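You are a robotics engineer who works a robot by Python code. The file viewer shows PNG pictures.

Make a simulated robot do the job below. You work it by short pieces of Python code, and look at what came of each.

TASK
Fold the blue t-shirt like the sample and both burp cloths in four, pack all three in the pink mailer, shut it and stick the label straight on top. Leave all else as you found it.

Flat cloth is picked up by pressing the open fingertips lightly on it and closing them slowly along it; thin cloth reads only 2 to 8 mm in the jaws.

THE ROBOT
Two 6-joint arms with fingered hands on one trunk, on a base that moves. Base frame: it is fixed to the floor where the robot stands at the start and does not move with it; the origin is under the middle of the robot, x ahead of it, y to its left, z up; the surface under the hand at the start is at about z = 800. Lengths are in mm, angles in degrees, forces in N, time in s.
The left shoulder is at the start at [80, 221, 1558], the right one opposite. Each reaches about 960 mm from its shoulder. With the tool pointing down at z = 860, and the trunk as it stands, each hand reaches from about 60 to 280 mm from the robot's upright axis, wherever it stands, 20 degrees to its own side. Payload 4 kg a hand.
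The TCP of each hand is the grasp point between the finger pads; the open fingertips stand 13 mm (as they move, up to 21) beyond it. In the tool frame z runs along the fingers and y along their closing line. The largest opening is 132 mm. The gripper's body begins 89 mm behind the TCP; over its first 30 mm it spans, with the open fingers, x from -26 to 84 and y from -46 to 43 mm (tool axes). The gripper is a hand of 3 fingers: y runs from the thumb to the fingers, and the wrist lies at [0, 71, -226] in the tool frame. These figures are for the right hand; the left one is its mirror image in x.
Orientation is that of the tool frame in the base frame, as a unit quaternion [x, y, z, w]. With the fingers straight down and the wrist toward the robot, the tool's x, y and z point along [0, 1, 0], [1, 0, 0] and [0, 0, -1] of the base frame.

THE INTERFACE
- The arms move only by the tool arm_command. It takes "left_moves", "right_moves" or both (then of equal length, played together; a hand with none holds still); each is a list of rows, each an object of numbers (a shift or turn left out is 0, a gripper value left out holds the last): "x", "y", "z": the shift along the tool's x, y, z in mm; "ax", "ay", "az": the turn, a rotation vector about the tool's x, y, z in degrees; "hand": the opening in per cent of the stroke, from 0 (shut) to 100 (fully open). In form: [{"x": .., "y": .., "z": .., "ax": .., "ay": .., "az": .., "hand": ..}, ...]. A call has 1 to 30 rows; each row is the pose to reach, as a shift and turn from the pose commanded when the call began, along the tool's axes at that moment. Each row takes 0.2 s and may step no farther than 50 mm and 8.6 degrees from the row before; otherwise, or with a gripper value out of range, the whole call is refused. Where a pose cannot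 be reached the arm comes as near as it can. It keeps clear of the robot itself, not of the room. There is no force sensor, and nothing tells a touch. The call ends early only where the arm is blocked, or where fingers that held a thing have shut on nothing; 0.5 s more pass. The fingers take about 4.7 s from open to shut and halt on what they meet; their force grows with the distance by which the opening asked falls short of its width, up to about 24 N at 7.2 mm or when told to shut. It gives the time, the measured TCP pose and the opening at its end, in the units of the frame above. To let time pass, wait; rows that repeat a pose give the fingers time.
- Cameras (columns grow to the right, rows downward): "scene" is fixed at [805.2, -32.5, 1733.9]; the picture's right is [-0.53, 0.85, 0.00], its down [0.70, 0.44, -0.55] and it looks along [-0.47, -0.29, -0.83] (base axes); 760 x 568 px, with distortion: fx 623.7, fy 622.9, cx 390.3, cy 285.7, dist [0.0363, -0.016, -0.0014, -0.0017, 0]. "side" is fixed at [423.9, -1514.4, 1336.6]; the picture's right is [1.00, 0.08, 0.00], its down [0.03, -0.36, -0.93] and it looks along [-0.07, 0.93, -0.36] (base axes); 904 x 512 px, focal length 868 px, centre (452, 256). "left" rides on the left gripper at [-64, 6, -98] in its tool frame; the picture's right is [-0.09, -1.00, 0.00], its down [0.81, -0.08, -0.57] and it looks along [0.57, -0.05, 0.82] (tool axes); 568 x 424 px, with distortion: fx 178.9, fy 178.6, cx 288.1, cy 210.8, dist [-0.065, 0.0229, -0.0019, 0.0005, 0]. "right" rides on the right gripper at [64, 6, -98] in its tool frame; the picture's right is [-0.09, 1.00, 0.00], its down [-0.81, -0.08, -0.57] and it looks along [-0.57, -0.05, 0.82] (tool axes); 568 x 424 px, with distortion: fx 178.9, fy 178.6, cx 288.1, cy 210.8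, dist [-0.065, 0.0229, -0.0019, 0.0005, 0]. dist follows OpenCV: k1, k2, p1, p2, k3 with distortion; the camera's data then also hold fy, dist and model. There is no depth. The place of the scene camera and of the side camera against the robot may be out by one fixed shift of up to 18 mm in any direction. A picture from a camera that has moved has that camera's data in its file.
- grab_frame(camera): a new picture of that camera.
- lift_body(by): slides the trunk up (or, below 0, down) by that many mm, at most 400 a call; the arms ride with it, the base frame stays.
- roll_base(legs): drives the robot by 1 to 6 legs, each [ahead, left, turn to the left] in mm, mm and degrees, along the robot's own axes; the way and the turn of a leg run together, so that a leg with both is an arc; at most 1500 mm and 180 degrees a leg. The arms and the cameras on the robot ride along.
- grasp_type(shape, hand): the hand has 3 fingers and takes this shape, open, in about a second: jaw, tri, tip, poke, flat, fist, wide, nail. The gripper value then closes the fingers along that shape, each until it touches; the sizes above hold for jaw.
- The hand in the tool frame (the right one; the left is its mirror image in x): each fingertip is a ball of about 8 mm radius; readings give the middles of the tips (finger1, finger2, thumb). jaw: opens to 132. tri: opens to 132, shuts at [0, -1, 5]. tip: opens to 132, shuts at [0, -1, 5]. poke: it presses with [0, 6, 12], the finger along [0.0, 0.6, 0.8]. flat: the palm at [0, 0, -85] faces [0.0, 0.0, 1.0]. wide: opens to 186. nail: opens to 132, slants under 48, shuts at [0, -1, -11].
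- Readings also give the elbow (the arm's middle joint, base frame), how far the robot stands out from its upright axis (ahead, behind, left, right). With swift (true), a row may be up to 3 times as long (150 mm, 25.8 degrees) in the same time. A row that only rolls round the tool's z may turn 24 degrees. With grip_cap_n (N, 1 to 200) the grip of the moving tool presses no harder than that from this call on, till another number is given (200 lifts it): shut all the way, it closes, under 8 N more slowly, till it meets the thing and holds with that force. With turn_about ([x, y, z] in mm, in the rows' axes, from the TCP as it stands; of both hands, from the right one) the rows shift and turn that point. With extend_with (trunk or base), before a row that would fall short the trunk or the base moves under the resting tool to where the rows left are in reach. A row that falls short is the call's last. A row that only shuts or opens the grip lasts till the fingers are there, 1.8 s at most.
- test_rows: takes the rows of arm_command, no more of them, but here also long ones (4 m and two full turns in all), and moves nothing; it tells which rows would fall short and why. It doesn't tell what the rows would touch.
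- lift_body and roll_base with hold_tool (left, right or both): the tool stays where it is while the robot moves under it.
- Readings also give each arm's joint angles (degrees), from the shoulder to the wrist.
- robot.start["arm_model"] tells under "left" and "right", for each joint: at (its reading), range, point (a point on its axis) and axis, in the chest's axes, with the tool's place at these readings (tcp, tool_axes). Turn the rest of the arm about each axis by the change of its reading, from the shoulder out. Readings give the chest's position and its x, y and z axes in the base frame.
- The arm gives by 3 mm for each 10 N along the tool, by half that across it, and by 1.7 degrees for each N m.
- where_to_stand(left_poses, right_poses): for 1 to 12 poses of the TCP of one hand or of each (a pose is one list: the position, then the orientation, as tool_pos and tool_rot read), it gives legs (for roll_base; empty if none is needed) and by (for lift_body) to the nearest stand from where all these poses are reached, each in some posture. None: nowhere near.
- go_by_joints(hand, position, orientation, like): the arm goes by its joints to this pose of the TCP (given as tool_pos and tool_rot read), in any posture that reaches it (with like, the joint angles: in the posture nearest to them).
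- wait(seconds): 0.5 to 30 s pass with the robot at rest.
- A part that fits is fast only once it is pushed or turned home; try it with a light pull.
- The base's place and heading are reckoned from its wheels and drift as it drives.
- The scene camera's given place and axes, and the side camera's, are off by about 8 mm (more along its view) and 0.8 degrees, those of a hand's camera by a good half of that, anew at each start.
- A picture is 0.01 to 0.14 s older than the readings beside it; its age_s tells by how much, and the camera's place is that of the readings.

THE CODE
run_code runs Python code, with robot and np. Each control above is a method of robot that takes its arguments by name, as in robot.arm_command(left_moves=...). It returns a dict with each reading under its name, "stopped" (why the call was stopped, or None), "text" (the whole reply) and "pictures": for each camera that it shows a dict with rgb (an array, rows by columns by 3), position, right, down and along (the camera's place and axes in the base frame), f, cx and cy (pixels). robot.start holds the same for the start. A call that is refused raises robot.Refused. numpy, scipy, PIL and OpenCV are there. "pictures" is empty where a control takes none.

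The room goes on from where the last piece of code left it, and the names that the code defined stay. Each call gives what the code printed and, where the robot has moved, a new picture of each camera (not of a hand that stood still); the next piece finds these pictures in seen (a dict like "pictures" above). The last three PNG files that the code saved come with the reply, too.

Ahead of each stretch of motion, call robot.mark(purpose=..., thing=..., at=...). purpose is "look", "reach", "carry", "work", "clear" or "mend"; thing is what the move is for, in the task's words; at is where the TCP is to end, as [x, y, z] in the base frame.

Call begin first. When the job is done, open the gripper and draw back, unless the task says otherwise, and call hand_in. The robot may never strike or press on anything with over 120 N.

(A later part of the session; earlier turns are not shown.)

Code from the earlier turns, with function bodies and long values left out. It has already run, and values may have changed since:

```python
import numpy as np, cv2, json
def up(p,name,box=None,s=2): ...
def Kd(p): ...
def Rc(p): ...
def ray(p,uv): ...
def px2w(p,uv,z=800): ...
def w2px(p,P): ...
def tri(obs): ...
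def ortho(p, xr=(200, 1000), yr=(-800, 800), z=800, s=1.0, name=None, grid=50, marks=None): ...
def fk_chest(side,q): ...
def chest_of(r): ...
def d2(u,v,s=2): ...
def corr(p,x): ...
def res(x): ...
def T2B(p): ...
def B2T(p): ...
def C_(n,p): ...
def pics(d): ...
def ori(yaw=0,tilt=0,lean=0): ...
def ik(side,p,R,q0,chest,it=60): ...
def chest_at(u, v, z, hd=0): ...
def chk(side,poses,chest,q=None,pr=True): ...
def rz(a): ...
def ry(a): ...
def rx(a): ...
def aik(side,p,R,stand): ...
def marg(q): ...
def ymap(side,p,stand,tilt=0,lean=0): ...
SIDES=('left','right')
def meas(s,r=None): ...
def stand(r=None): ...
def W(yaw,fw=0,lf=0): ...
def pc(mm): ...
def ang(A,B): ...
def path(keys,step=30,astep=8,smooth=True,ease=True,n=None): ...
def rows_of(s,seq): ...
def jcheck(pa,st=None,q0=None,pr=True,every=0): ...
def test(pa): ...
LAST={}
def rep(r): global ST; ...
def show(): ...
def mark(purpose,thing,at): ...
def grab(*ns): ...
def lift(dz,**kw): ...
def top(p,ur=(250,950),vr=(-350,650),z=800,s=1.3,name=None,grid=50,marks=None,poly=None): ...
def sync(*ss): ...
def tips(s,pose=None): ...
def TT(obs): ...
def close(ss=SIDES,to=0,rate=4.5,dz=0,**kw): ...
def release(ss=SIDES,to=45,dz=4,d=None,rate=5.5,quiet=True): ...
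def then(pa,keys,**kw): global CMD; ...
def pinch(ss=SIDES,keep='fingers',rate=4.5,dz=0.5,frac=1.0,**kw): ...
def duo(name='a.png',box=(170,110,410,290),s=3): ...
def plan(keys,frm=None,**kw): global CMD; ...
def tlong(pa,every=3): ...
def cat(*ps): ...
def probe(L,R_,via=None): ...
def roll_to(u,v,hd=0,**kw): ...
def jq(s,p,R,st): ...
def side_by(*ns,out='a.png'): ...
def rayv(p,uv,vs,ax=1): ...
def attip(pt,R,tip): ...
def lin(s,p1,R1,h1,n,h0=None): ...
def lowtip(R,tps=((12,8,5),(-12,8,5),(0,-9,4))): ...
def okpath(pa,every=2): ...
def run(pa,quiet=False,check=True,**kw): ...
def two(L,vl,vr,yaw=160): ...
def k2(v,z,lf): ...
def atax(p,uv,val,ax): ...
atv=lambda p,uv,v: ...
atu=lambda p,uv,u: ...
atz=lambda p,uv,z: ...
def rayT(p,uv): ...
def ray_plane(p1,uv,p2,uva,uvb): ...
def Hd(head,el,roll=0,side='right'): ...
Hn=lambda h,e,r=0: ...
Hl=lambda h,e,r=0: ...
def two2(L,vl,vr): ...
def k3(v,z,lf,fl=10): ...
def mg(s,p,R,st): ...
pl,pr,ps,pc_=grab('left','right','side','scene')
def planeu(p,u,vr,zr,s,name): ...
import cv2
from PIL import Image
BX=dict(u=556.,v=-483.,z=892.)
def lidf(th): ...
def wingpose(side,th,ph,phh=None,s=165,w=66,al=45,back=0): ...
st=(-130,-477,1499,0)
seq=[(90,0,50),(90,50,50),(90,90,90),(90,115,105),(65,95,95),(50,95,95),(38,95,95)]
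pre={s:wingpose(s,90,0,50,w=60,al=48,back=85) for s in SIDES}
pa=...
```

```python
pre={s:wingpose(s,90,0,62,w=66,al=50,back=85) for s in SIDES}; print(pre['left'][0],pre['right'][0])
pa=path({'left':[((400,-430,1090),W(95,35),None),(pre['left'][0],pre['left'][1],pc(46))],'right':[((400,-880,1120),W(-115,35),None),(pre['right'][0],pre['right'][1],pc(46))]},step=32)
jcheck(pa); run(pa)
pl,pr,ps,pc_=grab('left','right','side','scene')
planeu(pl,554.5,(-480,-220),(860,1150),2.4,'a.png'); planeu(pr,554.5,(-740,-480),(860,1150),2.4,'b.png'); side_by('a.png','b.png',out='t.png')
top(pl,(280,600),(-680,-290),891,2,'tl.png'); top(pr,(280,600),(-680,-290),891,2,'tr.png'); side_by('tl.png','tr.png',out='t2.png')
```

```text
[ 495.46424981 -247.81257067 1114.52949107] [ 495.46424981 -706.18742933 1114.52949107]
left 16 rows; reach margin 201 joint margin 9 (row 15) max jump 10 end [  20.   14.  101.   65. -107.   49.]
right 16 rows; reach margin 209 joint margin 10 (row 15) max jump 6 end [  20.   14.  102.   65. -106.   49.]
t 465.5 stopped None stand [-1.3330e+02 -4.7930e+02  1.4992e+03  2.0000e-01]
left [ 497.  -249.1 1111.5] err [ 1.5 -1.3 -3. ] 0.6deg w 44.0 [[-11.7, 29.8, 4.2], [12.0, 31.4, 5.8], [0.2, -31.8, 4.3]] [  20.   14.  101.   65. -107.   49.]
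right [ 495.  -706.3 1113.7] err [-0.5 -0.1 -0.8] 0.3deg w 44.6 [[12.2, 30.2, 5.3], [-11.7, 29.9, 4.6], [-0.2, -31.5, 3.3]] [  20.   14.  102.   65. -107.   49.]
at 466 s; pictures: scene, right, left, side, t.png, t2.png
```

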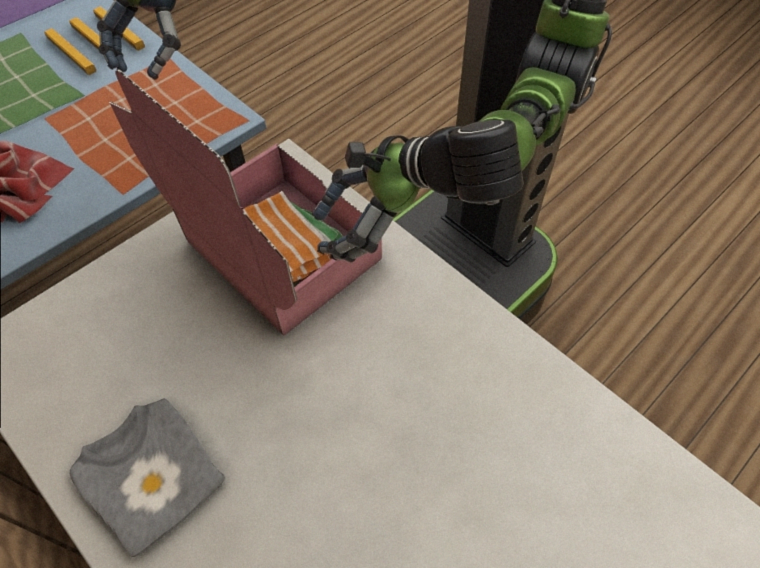

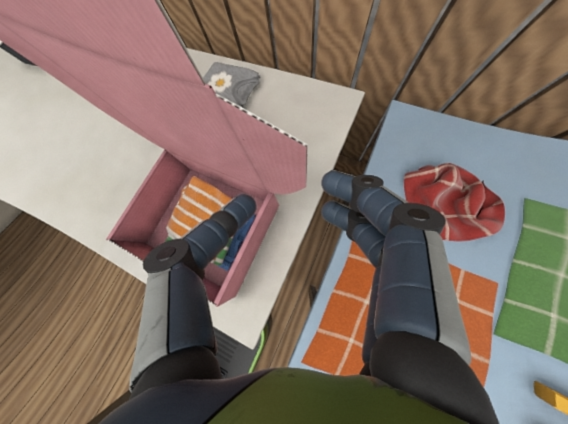

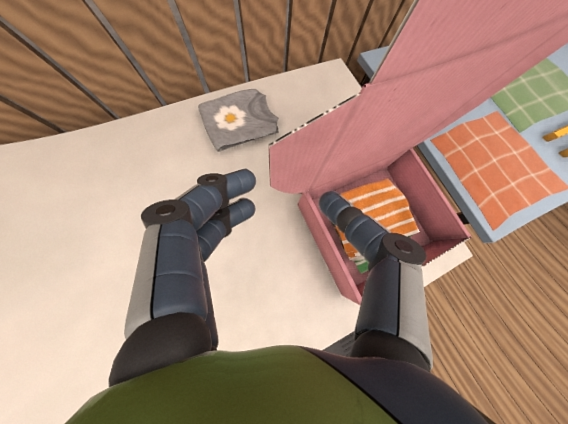

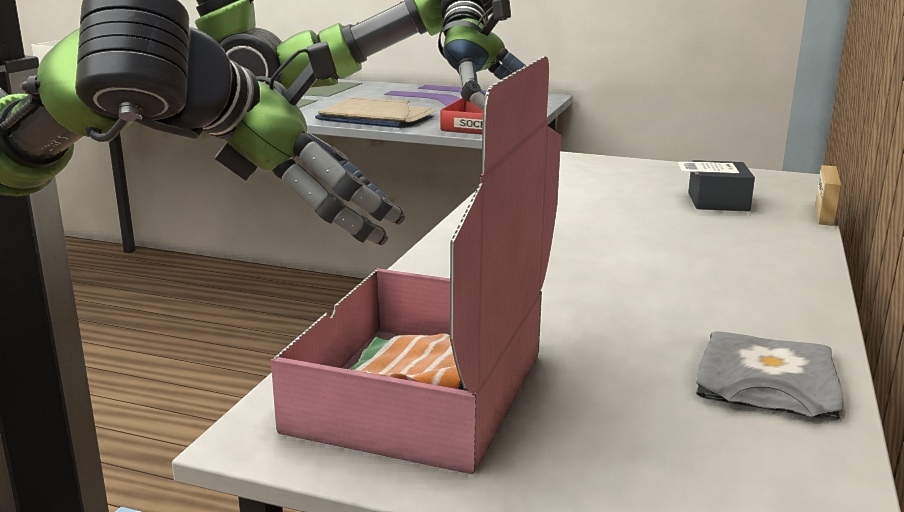

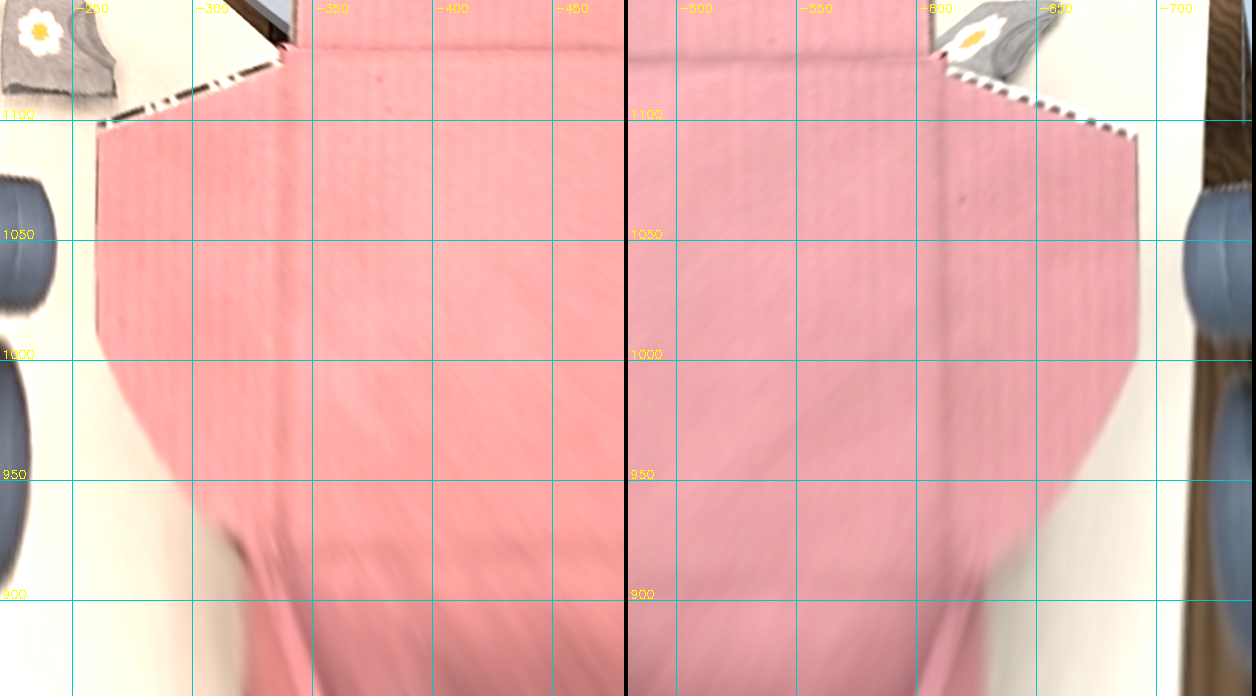

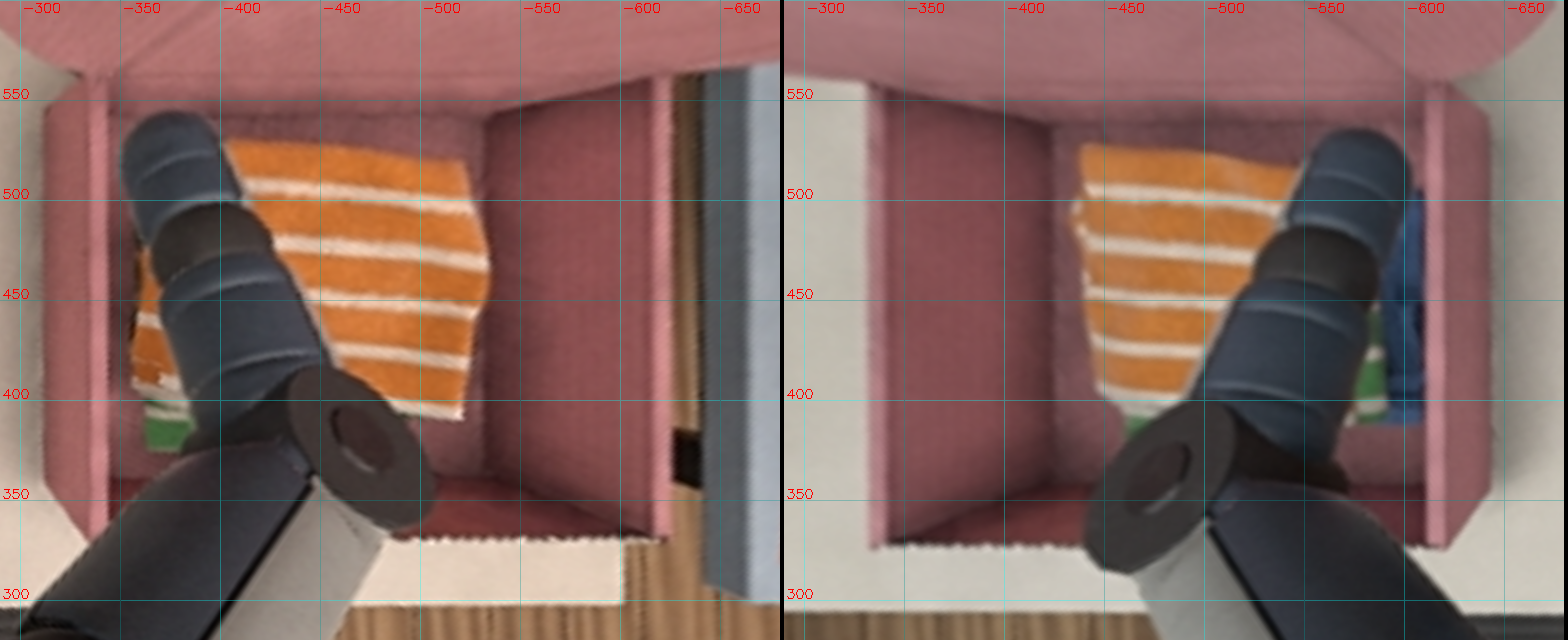

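```python
up(pl,'l.png',(250,70,380,200),7); up(pr,'r.png',(195,70,325,200),7); side_by('l.png','r.png',out='t.png')
print('L out',atz(pl,(268.7,144.7),1083.5),'root',atz(pl,(357.5,94.5),1112.3))
print('R out',atz(pr,(306.7,144.7),1083.5),'root',atz(pr,(215,94),1112.3))
print('frontR',TT([(pl,(469.5,238)),(pr,(217,306))]))
```

```text
L out [ 563.8 -264.1 1083.5] root [ 563.7 -347.1 1112.3]
R out [ 561.9 -689.2 1083.5] root [ 561.8 -603.1 1112.3]
frontR (array([ 327. , -620.9,  890.4]), [1.6, 1.6])
at 466 s; pictures: t.png
```

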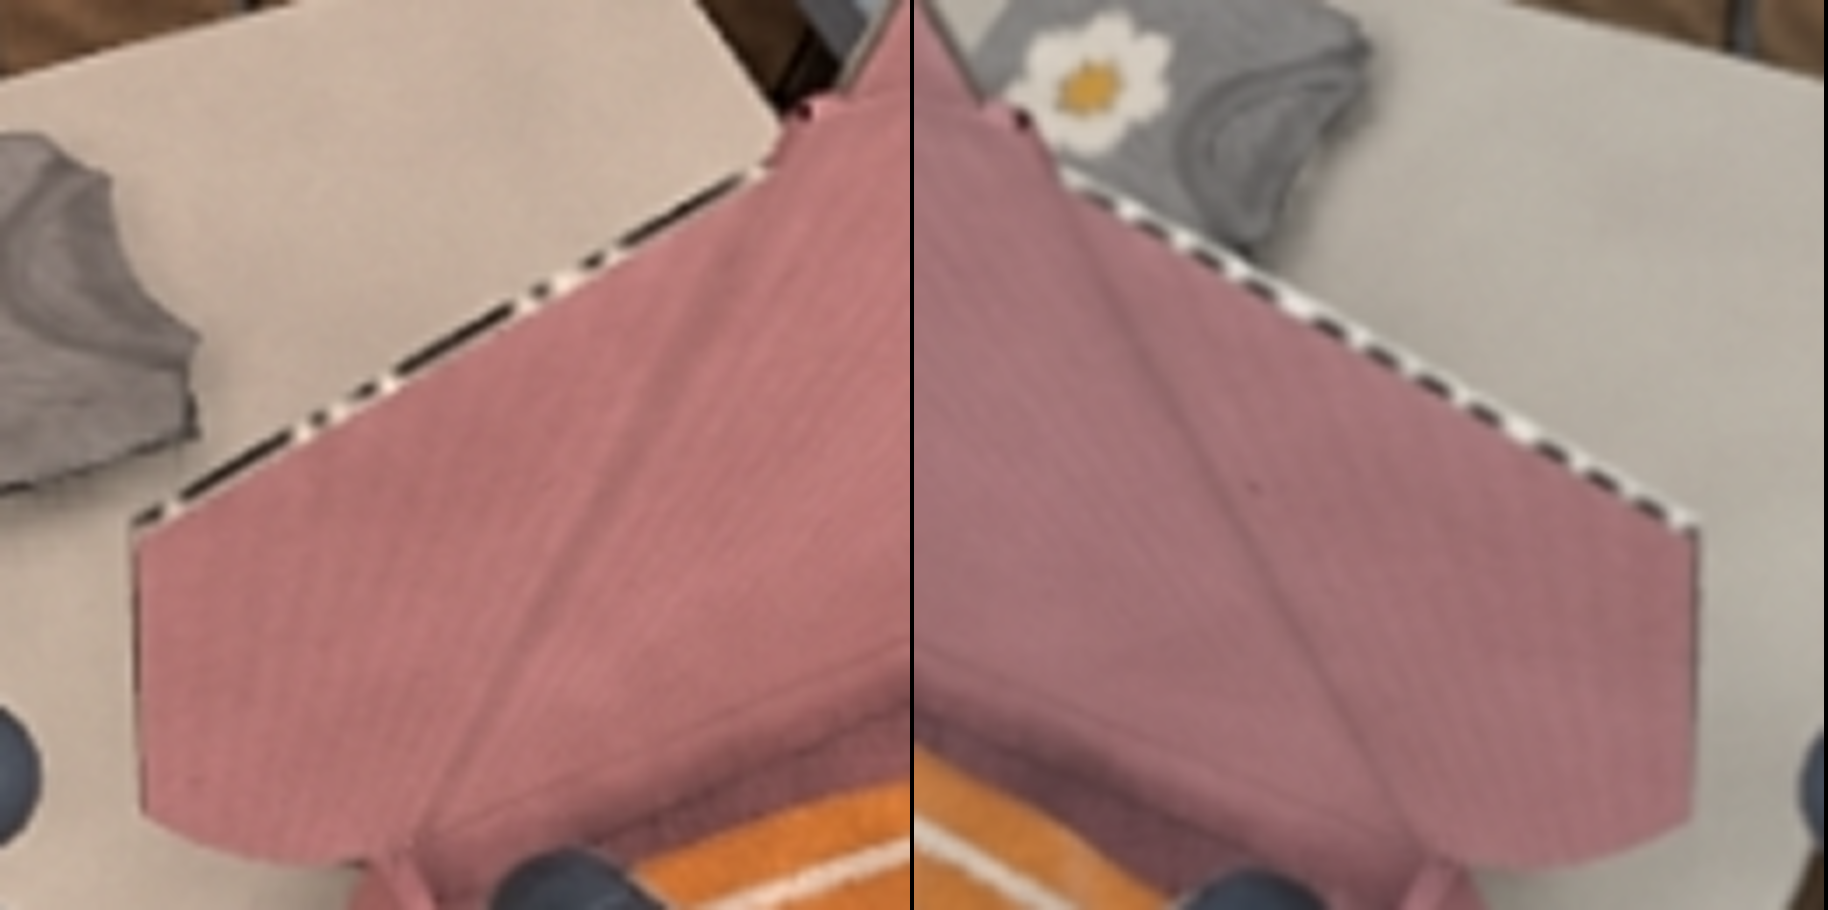

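```python
sync(); BX.update(u=562.,v=-476.5)
def wp(side,th,ph,phh,w,h,du=0,back=0,al=48,s=163):
    p,R=wingpose(side,th,ph,phh,s=s,w=w,al=al,back=back); return (p+[du,0,0],R,h)
mark('reach','pink mailer',wp('left',90,0,50,55,0,4)[0])
pa=path({s:[wp(s,90,0,54,61,pc(48),3,40),wp(s,90,0,50,55,pc(40),4,0)] for s in SIDES},step=14)
jcheck(pa); run(pa)
pl,pr,ps,pc_=grab('left','right','side','scene'); duo('a.png',box=(150,60,430,300),s=3); print(tips('left'),tips('right'))
```

```text
left 9 rows; reach margin 100 joint margin 8 (row 4) max jump 4 end [  14.   27.   73.   61. -106.   33.]
right 9 rows; reach margin 102 joint margin 8 (row 4) max jump 4 end [  14.   27.   74.   61. -106.   33.]
t 467.8 stopped None stand [-1.3330e+02 -4.7930e+02  1.4992e+03  2.0000e-01]
left [ 563.4 -288.5 1058.3] err [-0.1 -0.2  0.3] 0.5deg w 40.0 [[-12.2, 28.2, 4.2], [11.7, 27.8, 4.4], [-0.5, -28.8, 4.3]] [  14.   27.   74.   61. -106.   34.]
right [ 563.7 -665.  1058.4] err [ 0.3 -0.4  0.4] 0.2deg w 40.6 [[11.5, 29.2, 6.5], [-11.8, 28.3, 4.8], [-0.4, -29.1, 4.2]] [  14.   27.   75.   61. -106.   34.]
[array([ 590.24378766, -274.30141423, 1064.33541716]), array([ 577.81001537, -264.46597961, 1046.44476227]), array([ 547.42248766, -312.81207524, 1056.01885213])] [array([ 592.08699666, -679.25703495, 1062.62169626]), array([ 578.62435575, -689.45512218, 1046.45548716]), array([ 547.11458826, -640.92922276, 1055.25614841])]
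at 468 s; pictures: scene, right, left, side, a.png
```

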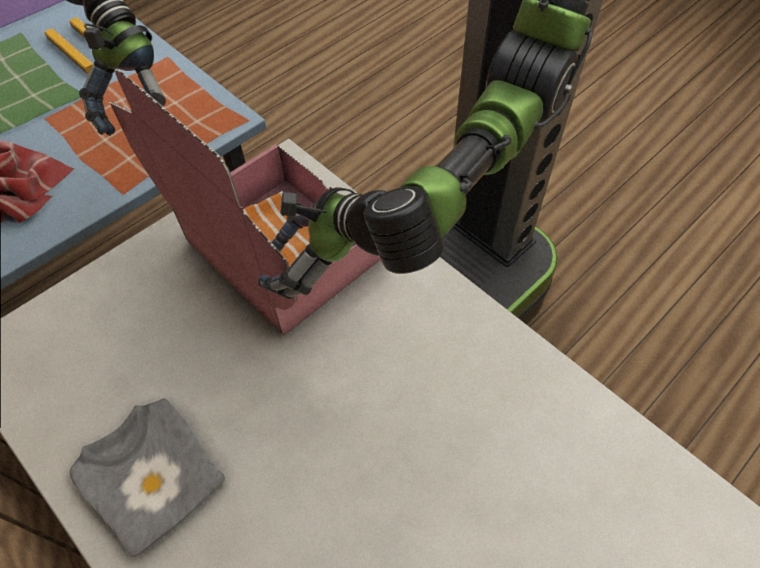

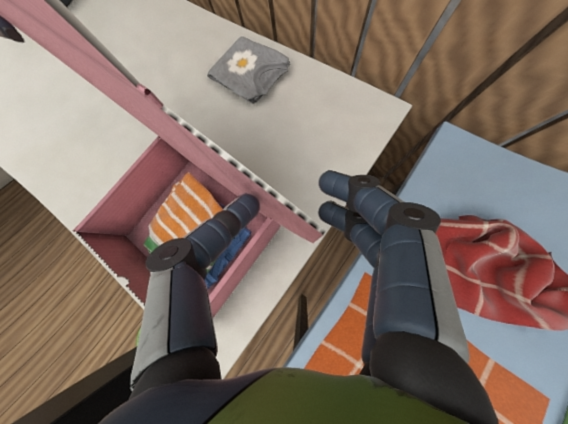

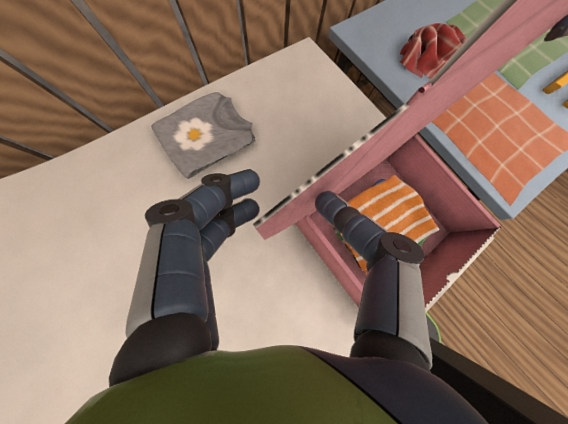

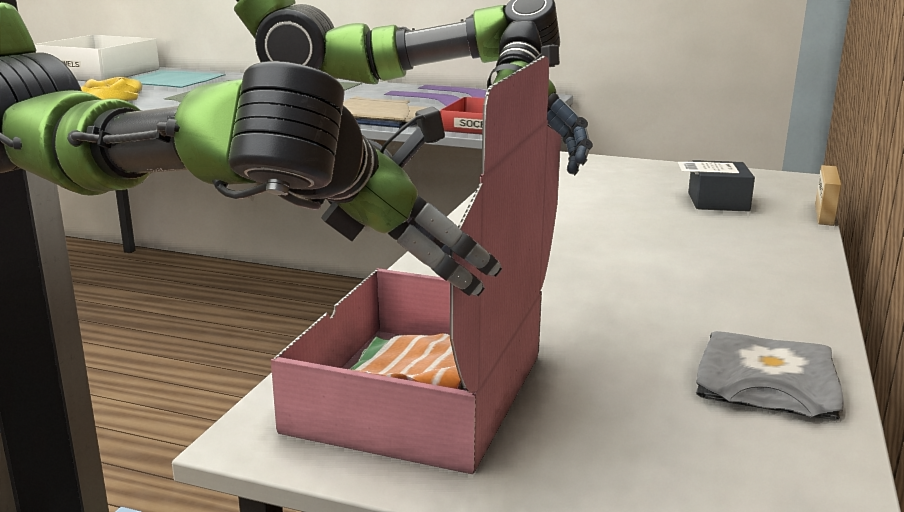

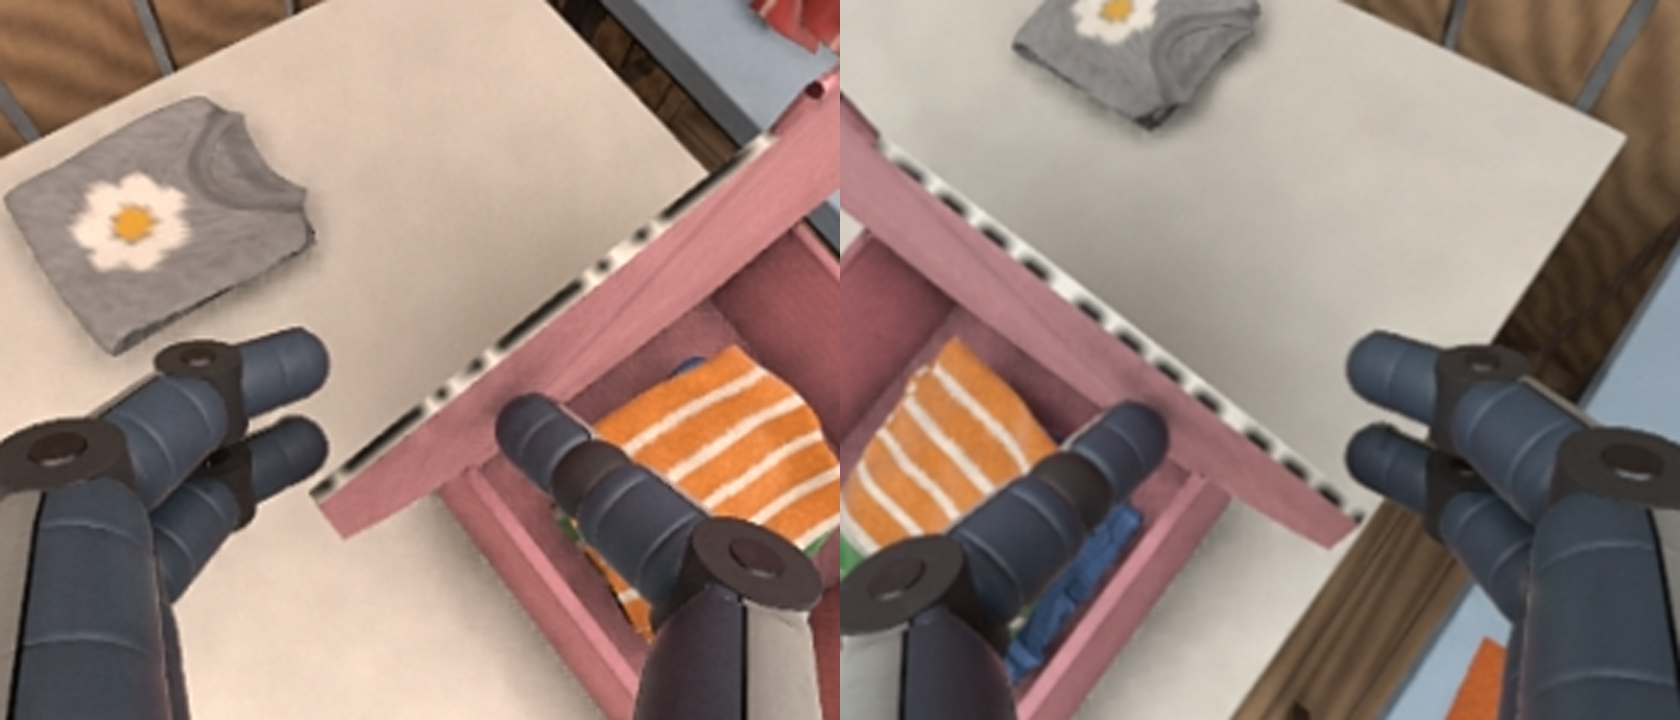

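```python
import inspect
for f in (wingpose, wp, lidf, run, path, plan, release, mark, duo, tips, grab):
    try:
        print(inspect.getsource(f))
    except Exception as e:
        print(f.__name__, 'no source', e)
show()
P=grab('left','right','side','scene')
print(type(P))
```

```text
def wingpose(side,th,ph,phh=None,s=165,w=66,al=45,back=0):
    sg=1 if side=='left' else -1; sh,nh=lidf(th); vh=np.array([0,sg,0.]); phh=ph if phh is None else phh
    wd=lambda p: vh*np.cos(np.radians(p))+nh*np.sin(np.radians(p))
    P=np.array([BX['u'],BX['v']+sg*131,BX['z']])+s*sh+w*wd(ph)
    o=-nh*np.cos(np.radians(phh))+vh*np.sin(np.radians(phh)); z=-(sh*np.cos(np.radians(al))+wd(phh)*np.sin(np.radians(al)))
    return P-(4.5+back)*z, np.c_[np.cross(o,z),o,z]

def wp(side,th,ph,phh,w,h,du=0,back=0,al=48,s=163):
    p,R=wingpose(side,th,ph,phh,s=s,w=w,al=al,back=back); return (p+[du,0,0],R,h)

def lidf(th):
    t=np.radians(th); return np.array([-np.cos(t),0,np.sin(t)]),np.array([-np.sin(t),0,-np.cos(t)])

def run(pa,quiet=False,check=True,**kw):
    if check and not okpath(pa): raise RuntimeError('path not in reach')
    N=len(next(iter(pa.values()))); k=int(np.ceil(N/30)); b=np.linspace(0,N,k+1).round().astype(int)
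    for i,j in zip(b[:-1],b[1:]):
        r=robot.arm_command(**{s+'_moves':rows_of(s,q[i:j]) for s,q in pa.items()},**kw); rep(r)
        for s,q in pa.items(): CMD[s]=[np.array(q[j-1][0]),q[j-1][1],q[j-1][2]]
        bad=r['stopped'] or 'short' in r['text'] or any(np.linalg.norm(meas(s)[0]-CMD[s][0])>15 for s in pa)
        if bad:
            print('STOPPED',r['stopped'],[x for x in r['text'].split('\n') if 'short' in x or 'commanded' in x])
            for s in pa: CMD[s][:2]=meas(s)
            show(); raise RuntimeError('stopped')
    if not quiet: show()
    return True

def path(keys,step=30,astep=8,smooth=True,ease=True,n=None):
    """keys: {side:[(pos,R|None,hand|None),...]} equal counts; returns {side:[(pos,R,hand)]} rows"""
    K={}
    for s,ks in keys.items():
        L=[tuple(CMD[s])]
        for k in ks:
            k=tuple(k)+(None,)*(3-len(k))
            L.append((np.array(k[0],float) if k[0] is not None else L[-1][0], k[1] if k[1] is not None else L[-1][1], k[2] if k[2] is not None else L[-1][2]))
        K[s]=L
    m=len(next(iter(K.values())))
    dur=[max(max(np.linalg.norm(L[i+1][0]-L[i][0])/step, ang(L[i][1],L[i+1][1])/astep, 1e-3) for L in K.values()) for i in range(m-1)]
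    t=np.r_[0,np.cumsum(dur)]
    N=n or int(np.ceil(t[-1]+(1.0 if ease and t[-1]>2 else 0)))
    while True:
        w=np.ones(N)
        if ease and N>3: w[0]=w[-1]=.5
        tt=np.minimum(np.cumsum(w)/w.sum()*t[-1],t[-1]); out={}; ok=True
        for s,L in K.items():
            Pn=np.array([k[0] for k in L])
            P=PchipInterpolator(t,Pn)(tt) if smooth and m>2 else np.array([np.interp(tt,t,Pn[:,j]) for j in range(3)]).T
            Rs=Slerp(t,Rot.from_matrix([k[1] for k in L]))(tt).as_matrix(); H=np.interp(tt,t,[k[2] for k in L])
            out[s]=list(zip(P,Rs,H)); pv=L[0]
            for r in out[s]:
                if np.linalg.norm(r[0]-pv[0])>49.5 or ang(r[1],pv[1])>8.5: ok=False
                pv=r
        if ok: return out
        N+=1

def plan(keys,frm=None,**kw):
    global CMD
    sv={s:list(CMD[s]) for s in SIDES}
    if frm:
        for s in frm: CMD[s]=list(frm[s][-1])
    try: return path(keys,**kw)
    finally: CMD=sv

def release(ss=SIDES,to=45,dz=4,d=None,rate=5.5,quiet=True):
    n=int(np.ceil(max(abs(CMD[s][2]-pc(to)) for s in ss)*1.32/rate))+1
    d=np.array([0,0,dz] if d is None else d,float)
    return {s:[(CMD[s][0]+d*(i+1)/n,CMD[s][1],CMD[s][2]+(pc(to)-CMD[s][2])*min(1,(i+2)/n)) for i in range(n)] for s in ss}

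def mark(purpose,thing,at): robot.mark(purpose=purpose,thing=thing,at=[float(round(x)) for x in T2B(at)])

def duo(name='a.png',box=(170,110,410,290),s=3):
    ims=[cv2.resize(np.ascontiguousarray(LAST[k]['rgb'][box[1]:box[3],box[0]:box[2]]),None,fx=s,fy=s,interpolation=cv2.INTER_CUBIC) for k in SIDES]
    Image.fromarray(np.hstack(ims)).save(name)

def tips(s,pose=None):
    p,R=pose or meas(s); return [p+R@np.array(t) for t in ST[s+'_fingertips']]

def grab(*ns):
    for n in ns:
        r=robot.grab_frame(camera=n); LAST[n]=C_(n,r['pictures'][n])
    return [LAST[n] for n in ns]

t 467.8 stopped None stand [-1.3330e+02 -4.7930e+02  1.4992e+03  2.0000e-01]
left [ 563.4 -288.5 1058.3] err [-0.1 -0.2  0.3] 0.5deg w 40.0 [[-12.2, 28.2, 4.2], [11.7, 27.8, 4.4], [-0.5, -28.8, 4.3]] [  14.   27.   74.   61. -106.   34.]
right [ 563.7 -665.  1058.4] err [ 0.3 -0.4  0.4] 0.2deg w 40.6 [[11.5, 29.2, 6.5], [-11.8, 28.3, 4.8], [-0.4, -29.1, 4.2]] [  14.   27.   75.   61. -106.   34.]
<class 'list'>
at 468 s; pictures: none, as the robot has not moved
```

```python
duo('a.png',(130,90,440,330),3)
Image.fromarray(LAST['scene']['rgb']).resize((1520,1136)).save('b.png')
up(LAST['side'],'c.png',(300,0,800,400),3)
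```

```text
at 468 s; pictures: a.png, b.png, c.png
```

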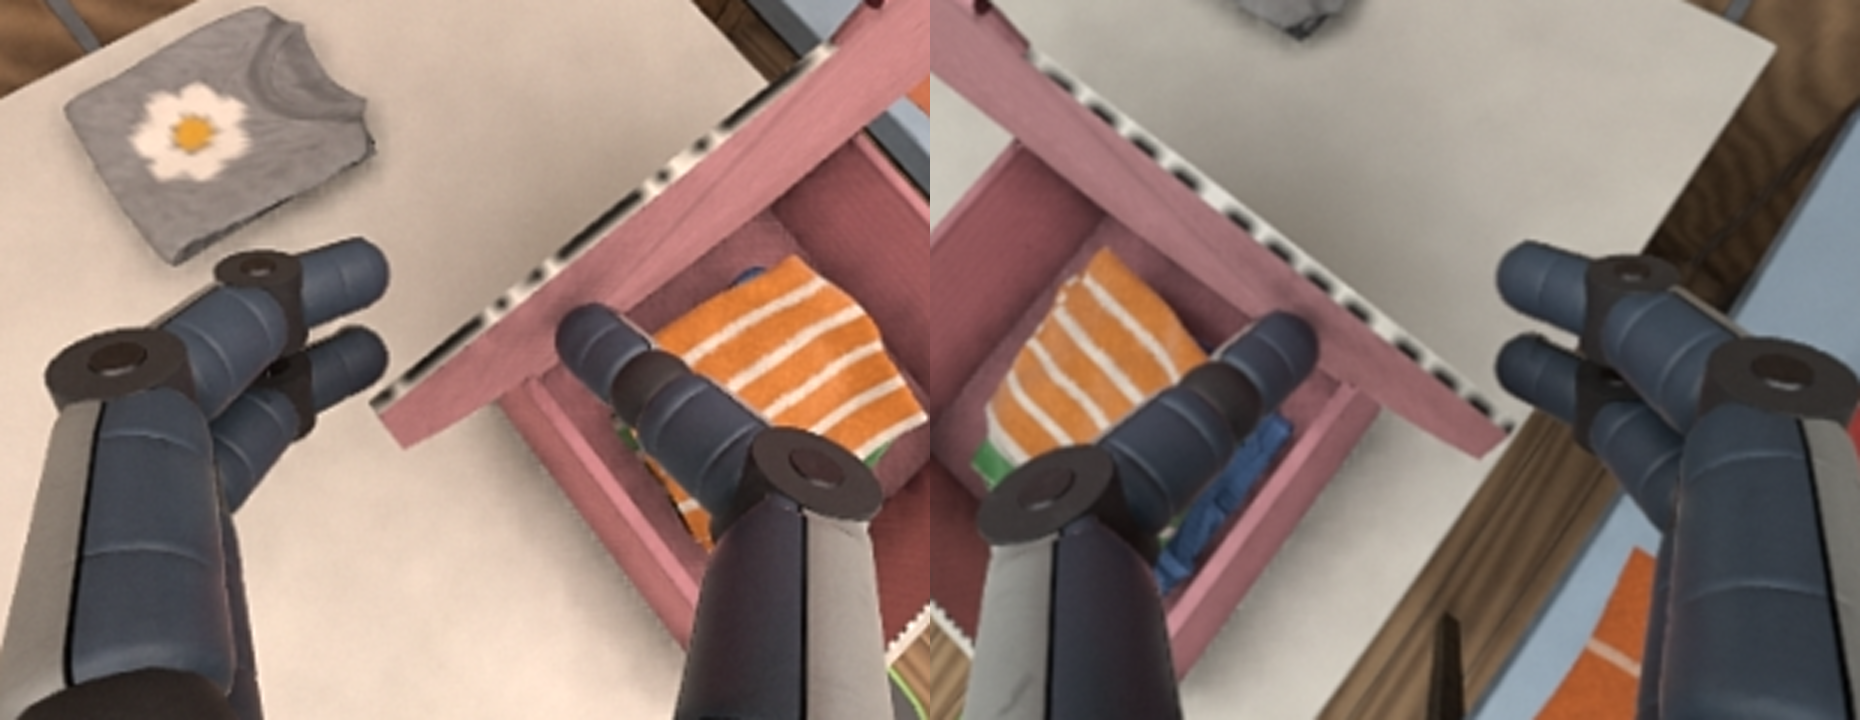

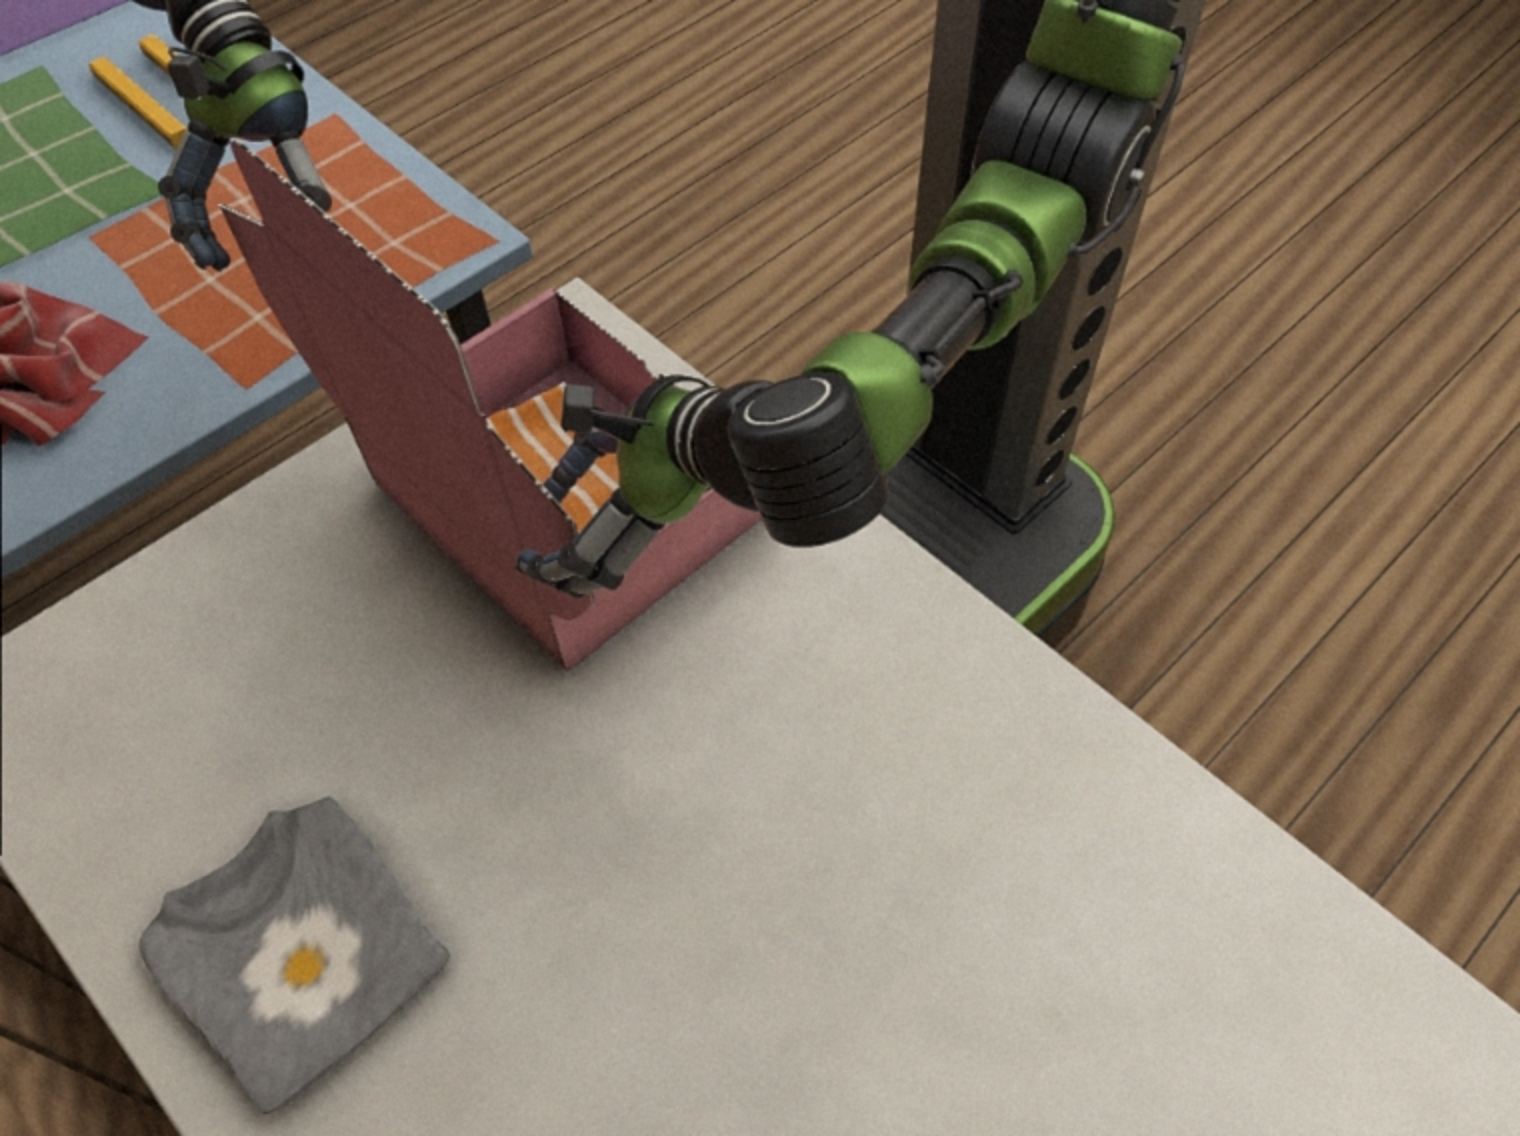

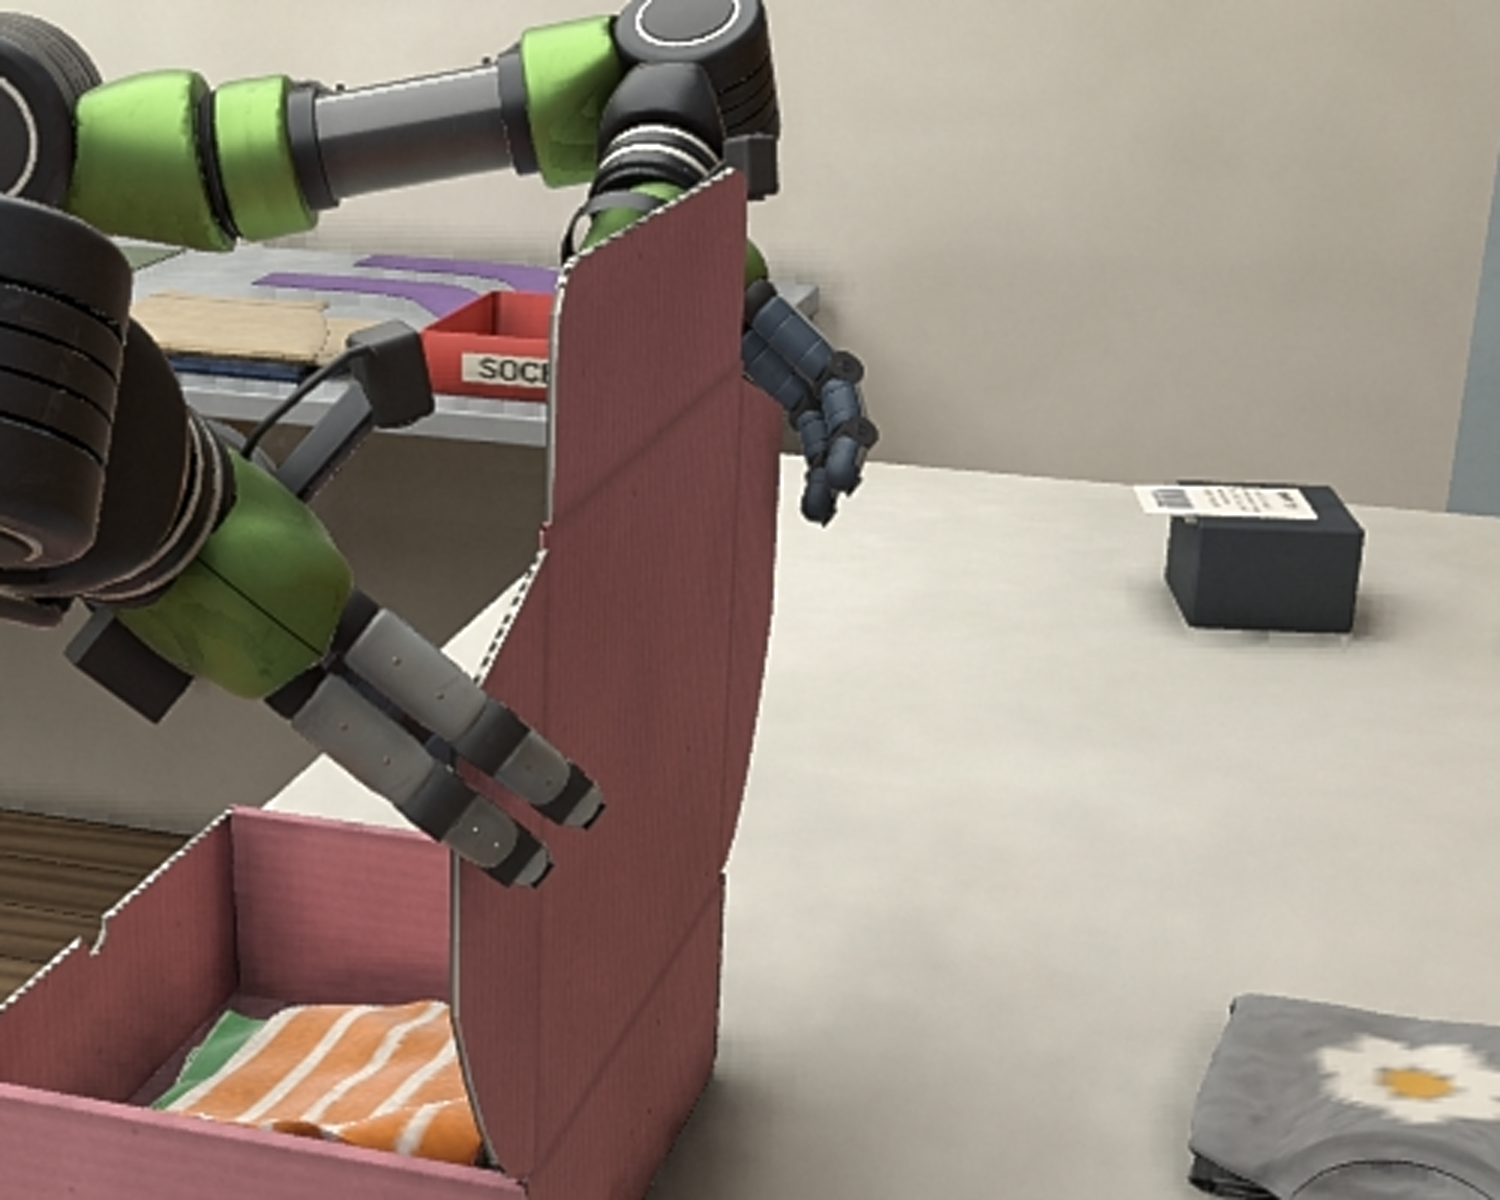

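```python
def gapd(d,al=48): 
    d=np.radians(d); return (19+12*np.sin(d)*np.cos(np.radians(al)))/np.cos(d)-16
print([ (d,round(gapd(d),1)) for d in (50,40,30,20,10,0)])
seq=[(0,55,30,4),(0,55,23,4),(4,55.5,19,3.7),(10,56.5,15,3.2),(17,57.5,11,2.6),(25,58.5,7,2),(33,60,3,1.3),(41,61,0,.6),(47,62,0,.2),(50,62,0,0)]
pa={s:[wp(s,90,ph,50,w,pc(g),du) for ph,w,g,du in seq] for s in SIDES}
jcheck(pa)
mark('work','side wings of the pink mailer',pa['left'][-1][0])
run(pa,grip_cap_n=8)
grab('left','right','side','scene')
duo('a.png',(130,90,440,330),3)
up(LAST['scene'],'b.png',(40,20,440,380),3)
up(LAST['side'],'c.png',(250,30,650,450),3)
```

```text
[(50, np.float64(23.1)), (40, np.float64(15.5)), (30, np.float64(10.6)), (20, np.float64(7.1)), (10, np.float64(4.7)), (0, np.float64(3.0))]
left 10 rows; reach margin 100 joint margin 8 (row 8) max jump 2 end [  13.   18.   87.   62. -108.   37.]
right 10 rows; reach margin 102 joint margin 8 (row 7) max jump 2 end [  13.   18.   87.   62. -108.   38.]
t 471.3 stopped None stand [-1.3330e+02 -4.7930e+02  1.4992e+03  2.0000e-01]
left [ 511.6 -301.8 1058.9] err [-0.3  1.6  0.9] 0.6deg w 13.0 [[-12.1, 6.7, 3.1], [12.6, 17.8, 4.8], [0.4, -8.7, 2.4]] [  14.   18.   87.   62. -109.   38.]
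right [ 512.  -651.2 1058.6] err [ 0.  -1.7  0.6] 0.3deg w 14.6 [[12.4, 8.9, 3.1], [-11.2, 17.1, 5.1], [-0.5, -10.3, 1.7]] [  14.   18.   88.   62. -108.   38.]
at 471 s; pictures: scene, right, left, side, a.png, b.png, c.png
```

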